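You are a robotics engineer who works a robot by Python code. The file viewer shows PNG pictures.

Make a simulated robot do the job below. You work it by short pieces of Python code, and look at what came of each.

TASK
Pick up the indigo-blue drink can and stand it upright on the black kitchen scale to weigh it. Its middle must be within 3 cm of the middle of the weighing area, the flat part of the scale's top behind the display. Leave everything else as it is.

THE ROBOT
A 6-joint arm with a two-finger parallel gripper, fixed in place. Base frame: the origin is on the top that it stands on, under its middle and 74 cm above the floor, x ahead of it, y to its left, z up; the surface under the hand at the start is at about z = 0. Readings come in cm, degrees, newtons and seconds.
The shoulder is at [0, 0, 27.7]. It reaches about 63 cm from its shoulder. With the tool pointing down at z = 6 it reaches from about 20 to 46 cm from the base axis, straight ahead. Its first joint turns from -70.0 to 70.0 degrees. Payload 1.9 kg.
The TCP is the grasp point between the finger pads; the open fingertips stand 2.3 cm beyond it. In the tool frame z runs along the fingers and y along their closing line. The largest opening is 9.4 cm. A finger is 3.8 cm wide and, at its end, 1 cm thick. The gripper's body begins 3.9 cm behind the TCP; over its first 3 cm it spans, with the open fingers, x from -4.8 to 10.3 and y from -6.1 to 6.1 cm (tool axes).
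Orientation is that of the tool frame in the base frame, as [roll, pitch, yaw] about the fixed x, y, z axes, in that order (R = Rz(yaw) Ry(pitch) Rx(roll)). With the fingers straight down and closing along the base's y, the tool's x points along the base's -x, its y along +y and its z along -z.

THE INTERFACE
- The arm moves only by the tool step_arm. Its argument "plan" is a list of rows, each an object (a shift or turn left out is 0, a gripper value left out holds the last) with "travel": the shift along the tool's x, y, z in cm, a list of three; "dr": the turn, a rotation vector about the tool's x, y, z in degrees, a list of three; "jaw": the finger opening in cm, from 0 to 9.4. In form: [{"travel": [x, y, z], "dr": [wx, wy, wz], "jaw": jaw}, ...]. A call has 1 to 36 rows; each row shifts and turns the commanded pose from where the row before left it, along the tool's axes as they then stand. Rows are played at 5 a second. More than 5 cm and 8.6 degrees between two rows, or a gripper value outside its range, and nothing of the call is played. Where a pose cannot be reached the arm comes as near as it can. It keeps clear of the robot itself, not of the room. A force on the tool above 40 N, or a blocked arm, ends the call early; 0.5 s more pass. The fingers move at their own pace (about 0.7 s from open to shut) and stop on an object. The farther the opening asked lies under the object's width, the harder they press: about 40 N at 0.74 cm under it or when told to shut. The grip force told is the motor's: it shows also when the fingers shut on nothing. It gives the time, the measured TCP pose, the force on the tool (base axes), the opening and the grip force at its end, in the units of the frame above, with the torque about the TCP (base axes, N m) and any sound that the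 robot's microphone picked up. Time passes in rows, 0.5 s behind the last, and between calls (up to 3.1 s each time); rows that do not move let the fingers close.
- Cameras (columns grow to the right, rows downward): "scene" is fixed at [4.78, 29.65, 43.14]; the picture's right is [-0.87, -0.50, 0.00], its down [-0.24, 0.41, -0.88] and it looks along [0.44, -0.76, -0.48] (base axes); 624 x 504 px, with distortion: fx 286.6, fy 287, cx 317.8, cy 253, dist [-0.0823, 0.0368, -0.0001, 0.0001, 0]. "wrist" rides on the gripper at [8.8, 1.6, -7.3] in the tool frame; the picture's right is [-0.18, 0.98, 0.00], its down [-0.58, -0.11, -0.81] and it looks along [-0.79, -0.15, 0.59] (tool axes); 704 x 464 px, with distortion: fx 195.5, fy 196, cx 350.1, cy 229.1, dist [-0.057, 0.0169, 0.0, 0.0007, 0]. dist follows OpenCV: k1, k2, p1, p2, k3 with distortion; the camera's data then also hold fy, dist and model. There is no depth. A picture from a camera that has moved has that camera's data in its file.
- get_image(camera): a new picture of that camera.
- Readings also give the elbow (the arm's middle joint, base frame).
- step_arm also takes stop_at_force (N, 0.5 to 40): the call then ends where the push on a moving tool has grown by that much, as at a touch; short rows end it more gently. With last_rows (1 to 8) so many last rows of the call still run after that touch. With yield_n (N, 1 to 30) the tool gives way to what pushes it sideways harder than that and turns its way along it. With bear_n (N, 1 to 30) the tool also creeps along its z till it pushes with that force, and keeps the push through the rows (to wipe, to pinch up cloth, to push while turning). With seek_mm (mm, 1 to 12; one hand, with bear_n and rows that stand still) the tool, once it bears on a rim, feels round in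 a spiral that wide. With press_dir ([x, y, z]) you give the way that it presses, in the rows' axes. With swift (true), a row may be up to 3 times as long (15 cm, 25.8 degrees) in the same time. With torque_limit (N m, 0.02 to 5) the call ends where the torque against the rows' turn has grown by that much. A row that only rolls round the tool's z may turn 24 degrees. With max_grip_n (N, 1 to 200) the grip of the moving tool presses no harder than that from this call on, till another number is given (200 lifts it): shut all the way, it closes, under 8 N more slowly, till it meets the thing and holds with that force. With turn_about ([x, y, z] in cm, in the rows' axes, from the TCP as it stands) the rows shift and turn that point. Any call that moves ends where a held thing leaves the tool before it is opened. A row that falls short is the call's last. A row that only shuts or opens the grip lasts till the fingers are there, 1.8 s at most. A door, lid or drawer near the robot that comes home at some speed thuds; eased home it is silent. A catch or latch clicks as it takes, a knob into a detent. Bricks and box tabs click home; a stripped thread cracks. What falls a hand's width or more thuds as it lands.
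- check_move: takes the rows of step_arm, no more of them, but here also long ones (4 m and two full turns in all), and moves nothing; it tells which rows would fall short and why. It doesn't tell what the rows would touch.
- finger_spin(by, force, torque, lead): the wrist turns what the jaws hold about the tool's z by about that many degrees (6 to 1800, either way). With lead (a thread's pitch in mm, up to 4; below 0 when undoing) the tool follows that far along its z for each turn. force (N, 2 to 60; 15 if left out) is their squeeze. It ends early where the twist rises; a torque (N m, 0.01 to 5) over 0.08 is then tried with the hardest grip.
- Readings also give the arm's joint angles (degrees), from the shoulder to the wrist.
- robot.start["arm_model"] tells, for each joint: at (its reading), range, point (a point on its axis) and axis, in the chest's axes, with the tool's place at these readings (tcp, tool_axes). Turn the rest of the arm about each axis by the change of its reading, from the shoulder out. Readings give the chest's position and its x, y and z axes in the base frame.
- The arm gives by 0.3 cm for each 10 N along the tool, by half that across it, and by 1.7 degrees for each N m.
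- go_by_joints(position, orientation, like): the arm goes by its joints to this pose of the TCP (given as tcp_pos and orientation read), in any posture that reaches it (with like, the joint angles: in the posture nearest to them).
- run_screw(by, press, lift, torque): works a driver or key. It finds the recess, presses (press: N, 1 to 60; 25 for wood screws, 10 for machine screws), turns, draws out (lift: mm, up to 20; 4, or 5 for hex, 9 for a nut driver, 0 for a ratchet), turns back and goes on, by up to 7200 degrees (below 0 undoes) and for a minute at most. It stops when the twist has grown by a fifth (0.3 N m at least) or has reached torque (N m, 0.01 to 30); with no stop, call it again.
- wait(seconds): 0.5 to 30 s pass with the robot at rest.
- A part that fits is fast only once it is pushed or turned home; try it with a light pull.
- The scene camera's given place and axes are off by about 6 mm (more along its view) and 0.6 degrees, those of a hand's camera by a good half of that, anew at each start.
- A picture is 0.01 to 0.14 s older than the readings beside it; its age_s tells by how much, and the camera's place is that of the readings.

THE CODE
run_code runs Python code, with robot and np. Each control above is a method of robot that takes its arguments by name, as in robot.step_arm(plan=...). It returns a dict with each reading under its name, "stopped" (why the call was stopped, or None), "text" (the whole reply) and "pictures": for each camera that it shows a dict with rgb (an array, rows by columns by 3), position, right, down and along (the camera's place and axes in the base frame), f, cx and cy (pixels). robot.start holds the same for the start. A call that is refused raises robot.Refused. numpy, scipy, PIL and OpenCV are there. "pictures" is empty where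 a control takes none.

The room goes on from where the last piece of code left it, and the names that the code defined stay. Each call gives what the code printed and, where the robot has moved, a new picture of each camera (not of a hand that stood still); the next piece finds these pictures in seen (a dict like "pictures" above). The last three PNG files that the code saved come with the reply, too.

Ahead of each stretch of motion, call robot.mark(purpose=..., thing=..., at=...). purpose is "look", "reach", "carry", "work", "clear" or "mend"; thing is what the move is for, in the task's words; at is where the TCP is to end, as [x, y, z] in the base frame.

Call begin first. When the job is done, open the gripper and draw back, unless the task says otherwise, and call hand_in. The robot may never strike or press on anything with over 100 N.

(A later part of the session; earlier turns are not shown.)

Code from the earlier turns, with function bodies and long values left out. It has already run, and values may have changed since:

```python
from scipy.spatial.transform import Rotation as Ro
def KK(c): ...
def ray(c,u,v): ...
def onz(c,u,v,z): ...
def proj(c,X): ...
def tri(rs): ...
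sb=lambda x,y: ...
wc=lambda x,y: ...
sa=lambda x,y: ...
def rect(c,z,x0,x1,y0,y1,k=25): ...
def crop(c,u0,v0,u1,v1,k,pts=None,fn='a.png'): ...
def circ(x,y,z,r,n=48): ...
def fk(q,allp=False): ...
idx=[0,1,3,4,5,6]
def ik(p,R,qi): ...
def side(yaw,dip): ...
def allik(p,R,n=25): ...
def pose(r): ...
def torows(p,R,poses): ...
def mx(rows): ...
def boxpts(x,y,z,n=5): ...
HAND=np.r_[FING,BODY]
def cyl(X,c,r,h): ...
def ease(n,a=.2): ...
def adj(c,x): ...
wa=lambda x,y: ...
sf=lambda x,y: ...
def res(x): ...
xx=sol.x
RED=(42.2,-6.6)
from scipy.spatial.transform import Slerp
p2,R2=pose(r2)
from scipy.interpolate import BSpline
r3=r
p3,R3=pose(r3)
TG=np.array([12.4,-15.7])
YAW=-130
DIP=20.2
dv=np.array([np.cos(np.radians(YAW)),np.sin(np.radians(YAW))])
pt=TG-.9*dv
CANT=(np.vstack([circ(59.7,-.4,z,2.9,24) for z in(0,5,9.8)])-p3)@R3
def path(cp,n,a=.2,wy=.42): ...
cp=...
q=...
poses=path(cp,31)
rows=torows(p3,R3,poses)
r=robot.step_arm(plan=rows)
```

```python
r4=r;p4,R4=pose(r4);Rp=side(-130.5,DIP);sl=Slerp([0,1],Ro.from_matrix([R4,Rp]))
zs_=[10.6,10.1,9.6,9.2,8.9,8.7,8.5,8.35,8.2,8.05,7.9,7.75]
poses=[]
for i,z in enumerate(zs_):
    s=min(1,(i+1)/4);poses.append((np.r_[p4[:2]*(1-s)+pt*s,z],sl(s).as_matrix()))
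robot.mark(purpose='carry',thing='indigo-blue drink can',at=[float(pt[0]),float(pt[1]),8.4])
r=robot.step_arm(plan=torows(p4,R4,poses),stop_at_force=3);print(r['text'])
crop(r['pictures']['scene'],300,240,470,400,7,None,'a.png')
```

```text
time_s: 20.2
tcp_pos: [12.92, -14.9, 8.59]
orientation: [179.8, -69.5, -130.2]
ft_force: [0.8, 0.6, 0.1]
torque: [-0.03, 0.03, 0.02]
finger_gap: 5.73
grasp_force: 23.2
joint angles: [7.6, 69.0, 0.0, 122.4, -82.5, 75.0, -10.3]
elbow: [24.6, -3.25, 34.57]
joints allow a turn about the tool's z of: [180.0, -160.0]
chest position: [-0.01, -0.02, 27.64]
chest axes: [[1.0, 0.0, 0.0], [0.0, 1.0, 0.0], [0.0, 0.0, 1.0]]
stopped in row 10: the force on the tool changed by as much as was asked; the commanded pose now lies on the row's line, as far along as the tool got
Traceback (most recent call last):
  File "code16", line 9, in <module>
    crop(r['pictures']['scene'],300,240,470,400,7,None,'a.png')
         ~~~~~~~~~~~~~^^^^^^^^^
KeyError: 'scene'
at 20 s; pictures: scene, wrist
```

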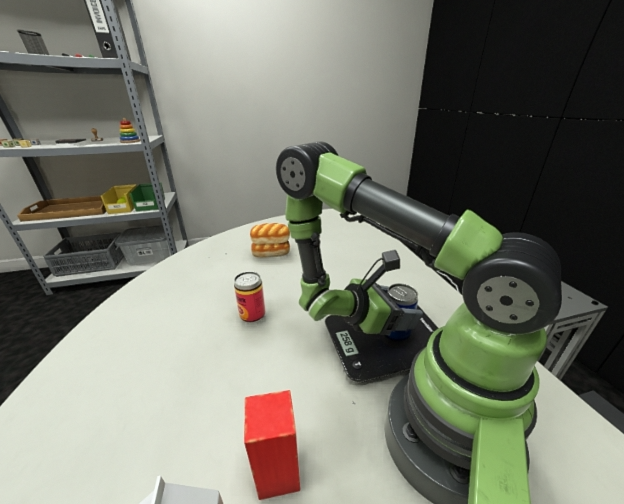

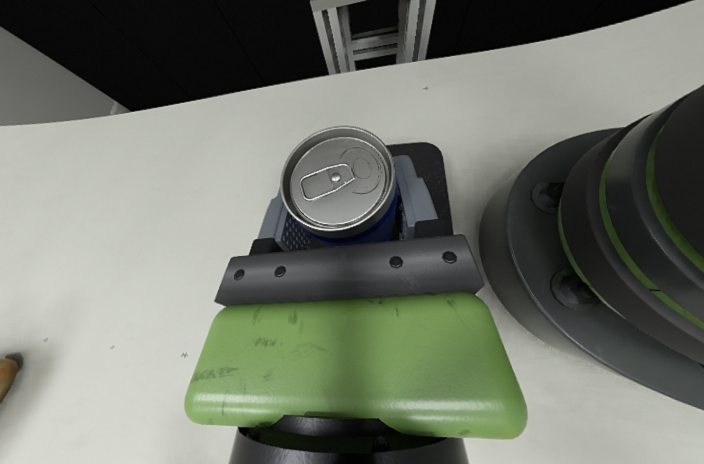

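```python
r5=r;p5,R5=pose(r5);S5=adj(seen['scene'],xx[:6]);W5=adj(seen['wrist'],xx[6:12]*.75)
print(tri([ray(S5,402.5,292.5),ray(W5,335,177)]))
crop(S5,300,240,470,400,7,np.r_[circ(*TG,1.8,2.5),circ(*TG,11.6,2.6)],'a.png')
cpb=[[*p5,-130.2],[*(p5[:2]-3.5*dv),10,-130],[*(p5[:2]-7*dv),13,-129],[*(p5[:2]-8.5*dv+[1.5,-1]),20,-126]]
poses=path(cpb,12,.3);q=np.array(r5['joint angles'])
for p,R in poses:
    q,e=ik(p,R,q);X=HAND@R.T+p
    print(p,q[idx].round(),round(e,2),'blue',round(cyl(X,TG,2.9,11.7),1),'red',round(cyl(X,RED,2.9,10),1),'box',round(cyl(X,(19,15.5),4.5,12),1),'base',round(np.hypot(X[:,0],X[:,1]).min(),1))
rows=[{'jaw':9.4}]+torows(p5,R5,poses);print(mx(rows[1:]));print(robot.check_move(plan=rows)['text'])
```

```text
(array([ 12.53, -15.49,  11.5 ]), [np.float64(0.012808387434413917), np.float64(0.012808387434417121)])
[ 13.07 -14.72   8.69] [  7.  69. 123. -82.  75. -11.] 0.0 blue 1.3 red 9.5 box 6.5 base 13.4
[ 13.51 -14.2    9.  ] [  5.  68. 122. -80.  76. -12.] 0.0 blue 1.7 red 9.5 box 6.2 base 13.4
[ 14.22 -13.37   9.6 ] [  3.  66. 121. -77.  77. -15.] 0.0 blue 1.7 red 9.5 box 5.8 base 13.4
[ 15.17 -12.32  10.62] [  1.  64. 120. -75.  79. -19.] 0.0 blue 2.0 red 9.7 box 5.6 base 13.4
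[ 16.09 -11.4   11.85] [ -2.  61. 119. -73.  82. -23.] 0.0 blue 2.7 red 10.0 box 6.0 base 13.6
[ 16.95 -10.67  13.25] [ -3.  58. 118. -72.  86. -27.] 0.0 blue 3.5 red 10.3 box 6.3 base 13.8
[ 17.74 -10.13  14.75] [ -5.  55. 117. -72.  89. -32.] 0.0 blue 4.4 red 10.4 box 7.1 base 14.1
[18.46 -9.75 16.33] [ -6.  52. 117. -72.  93. -36.] 0.0 blue 5.3 red 10.6 box 8.0 base 14.5
[19.11 -9.52 17.92] [ -6.  49. 116. -73.  96. -40.] 0.0 blue 6.3 red 11.2 box 9.1 base 14.9
[19.55 -9.42 19.07] [ -6.  47. 115. -74.  99. -43.] 0.0 blue 7.2 red 11.7 box 9.8 base 15.3
[19.8  -9.39 19.77] [ -6.  46. 115. -75. 100. -45.] 0.0 blue 7.7 red 12.1 box 10.3 base 15.5
[19.88 -9.39 20.  ] [ -6.  46. 114. -75. 101. -46.] 0.0 blue 7.9 red 12.2 box 10.5 base 15.6
(np.float64(1.7925315435002842), np.float64(0.6575292566579501))
every row is in reach
at 20 s; pictures: scene, wrist, a.png
```

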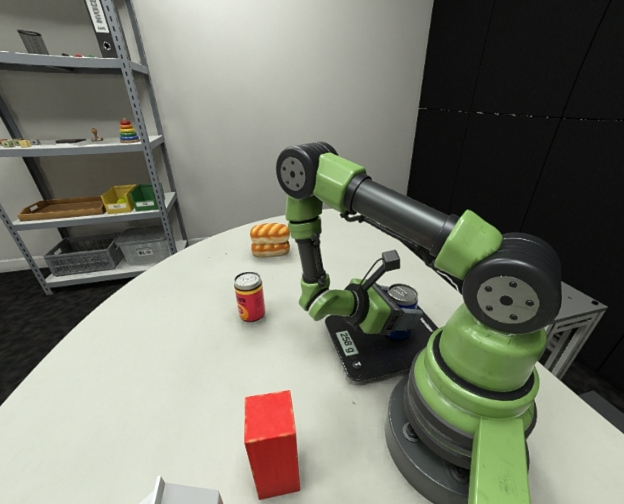

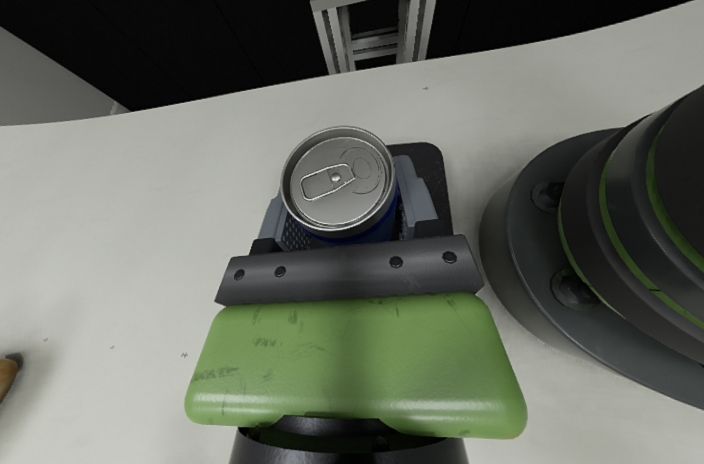

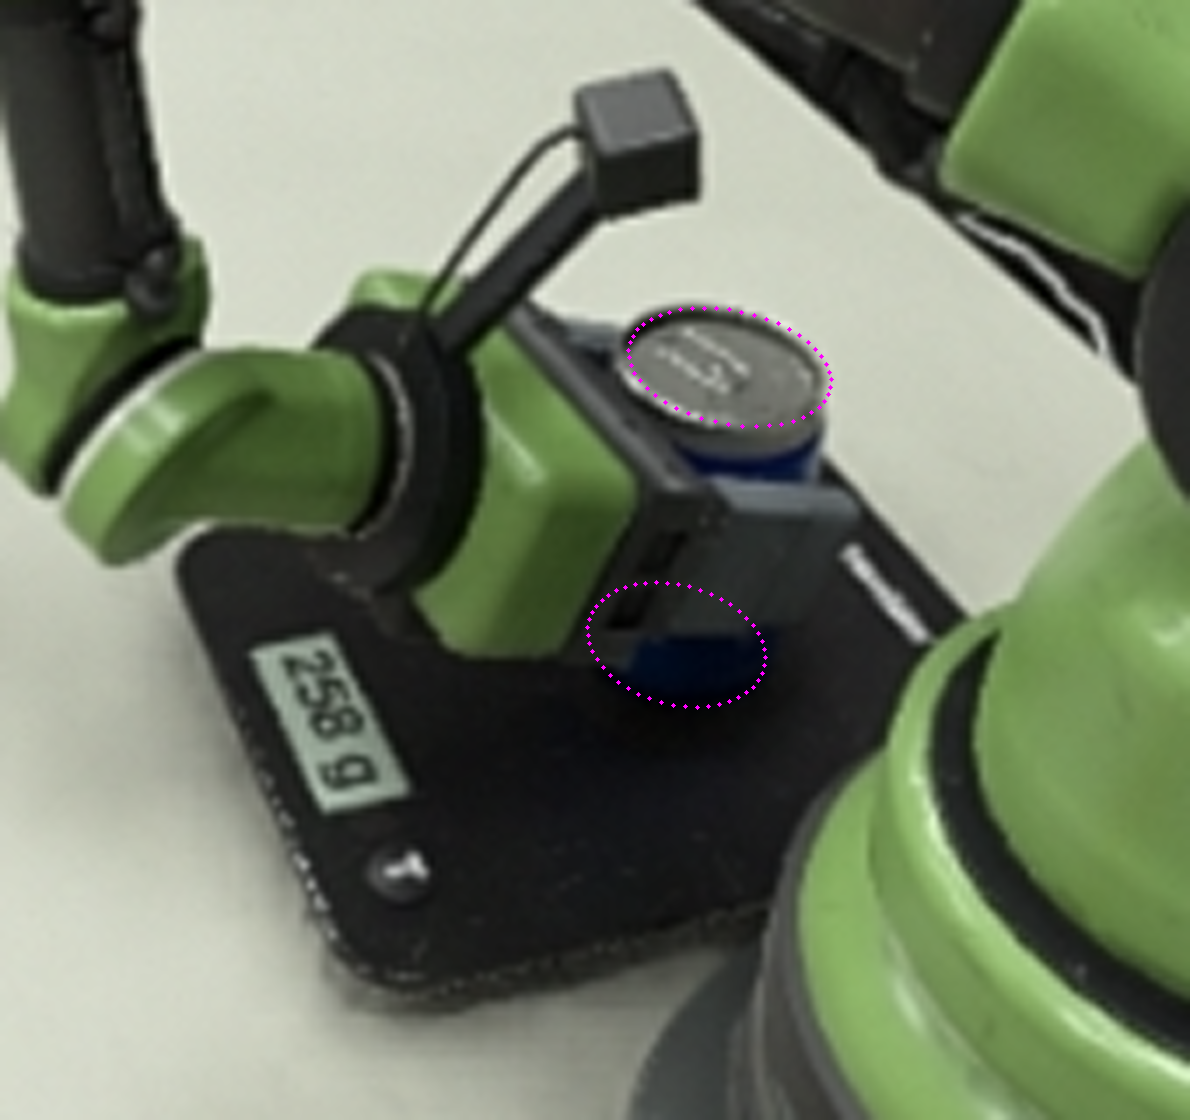

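```python
robot.mark(purpose='clear',thing='indigo-blue drink can',at=[float(v) for v in poses[-1][0]])
r=robot.step_arm(plan=rows);print(r['text'])
S6=adj(robot.get_image(camera='scene')['pictures']['scene'],xx[:6])
crop(S6,300,240,470,400,7,np.r_[circ(*TG,1.8,2.5),circ(*TG,11.6,2.6)],'a.png')
```

```text
time_s: 23.4
tcp_pos: [19.9, -9.6, 19.99]
orientation: [179.8, -69.8, -125.9]
ft_force: [0.3, -0.6, 0.1]
torque: [-0.01, -0.01, -0.02]
finger_gap: 9.39
grasp_force: 0.0
joint angles: [-6.0, 45.9, 0.0, 114.5, -75.5, 100.4, -45.6]
elbow: [20.42, 1.97, 43.64]
joints allow a turn about the tool's z of: [210.0, -120.0]
chest position: [-0.01, -0.02, 27.64]
chest axes: [[1.0, 0.0, 0.0], [0.0, 1.0, 0.0], [0.0, 0.0, 1.0]]
at 23 s; pictures: scene, wrist, a.png
```

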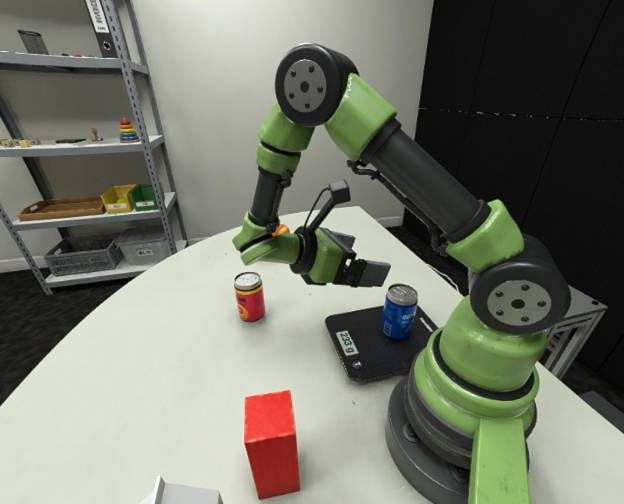

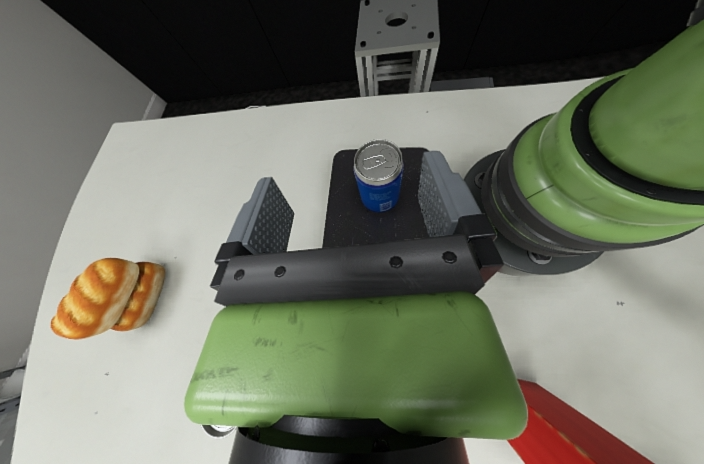

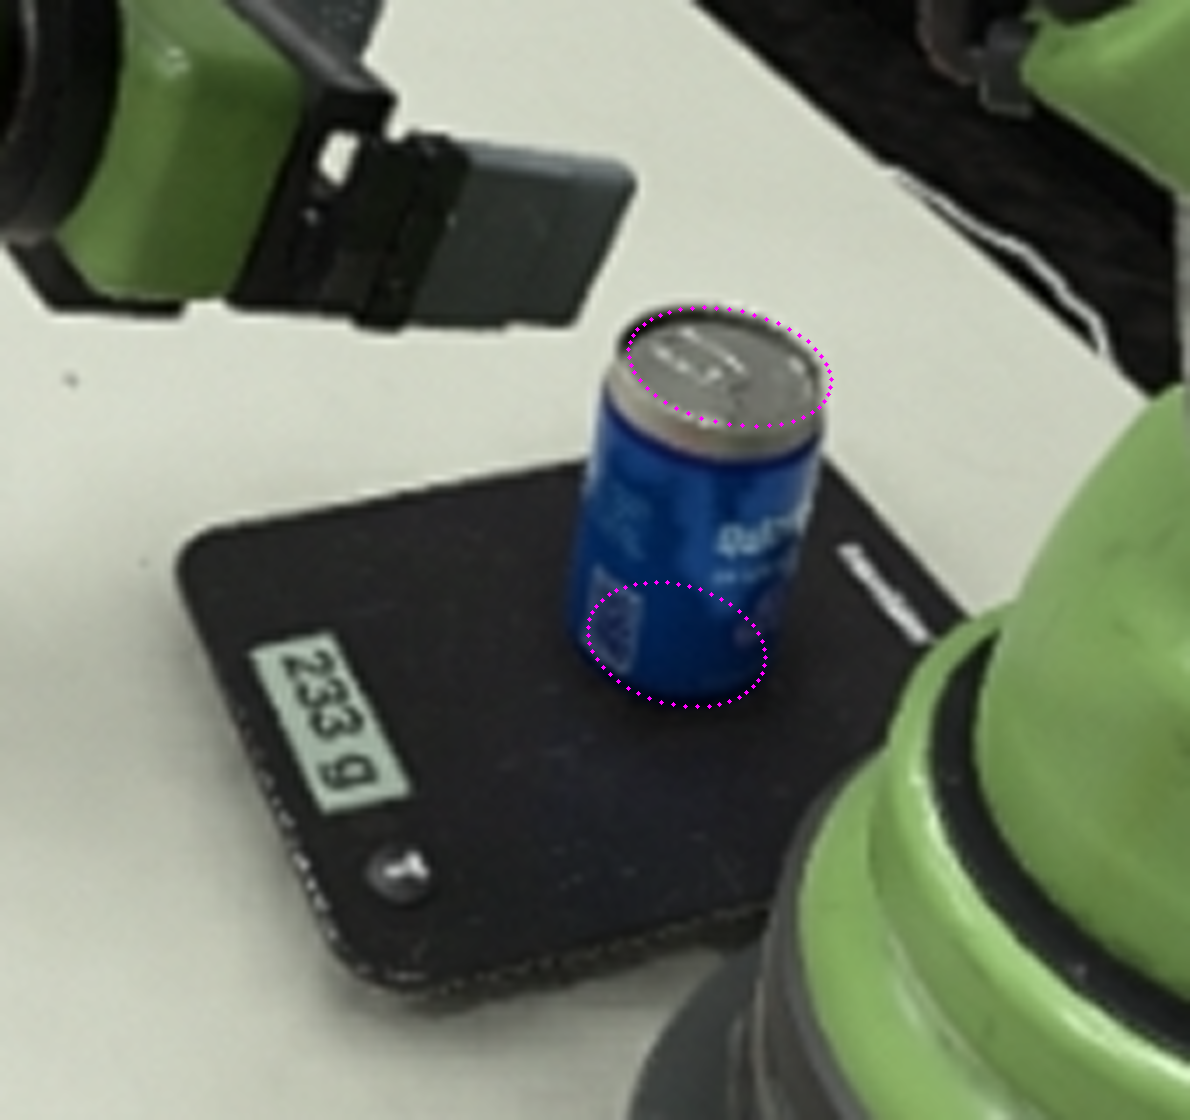

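Request:
hand_in()

```text
Handed in.
```

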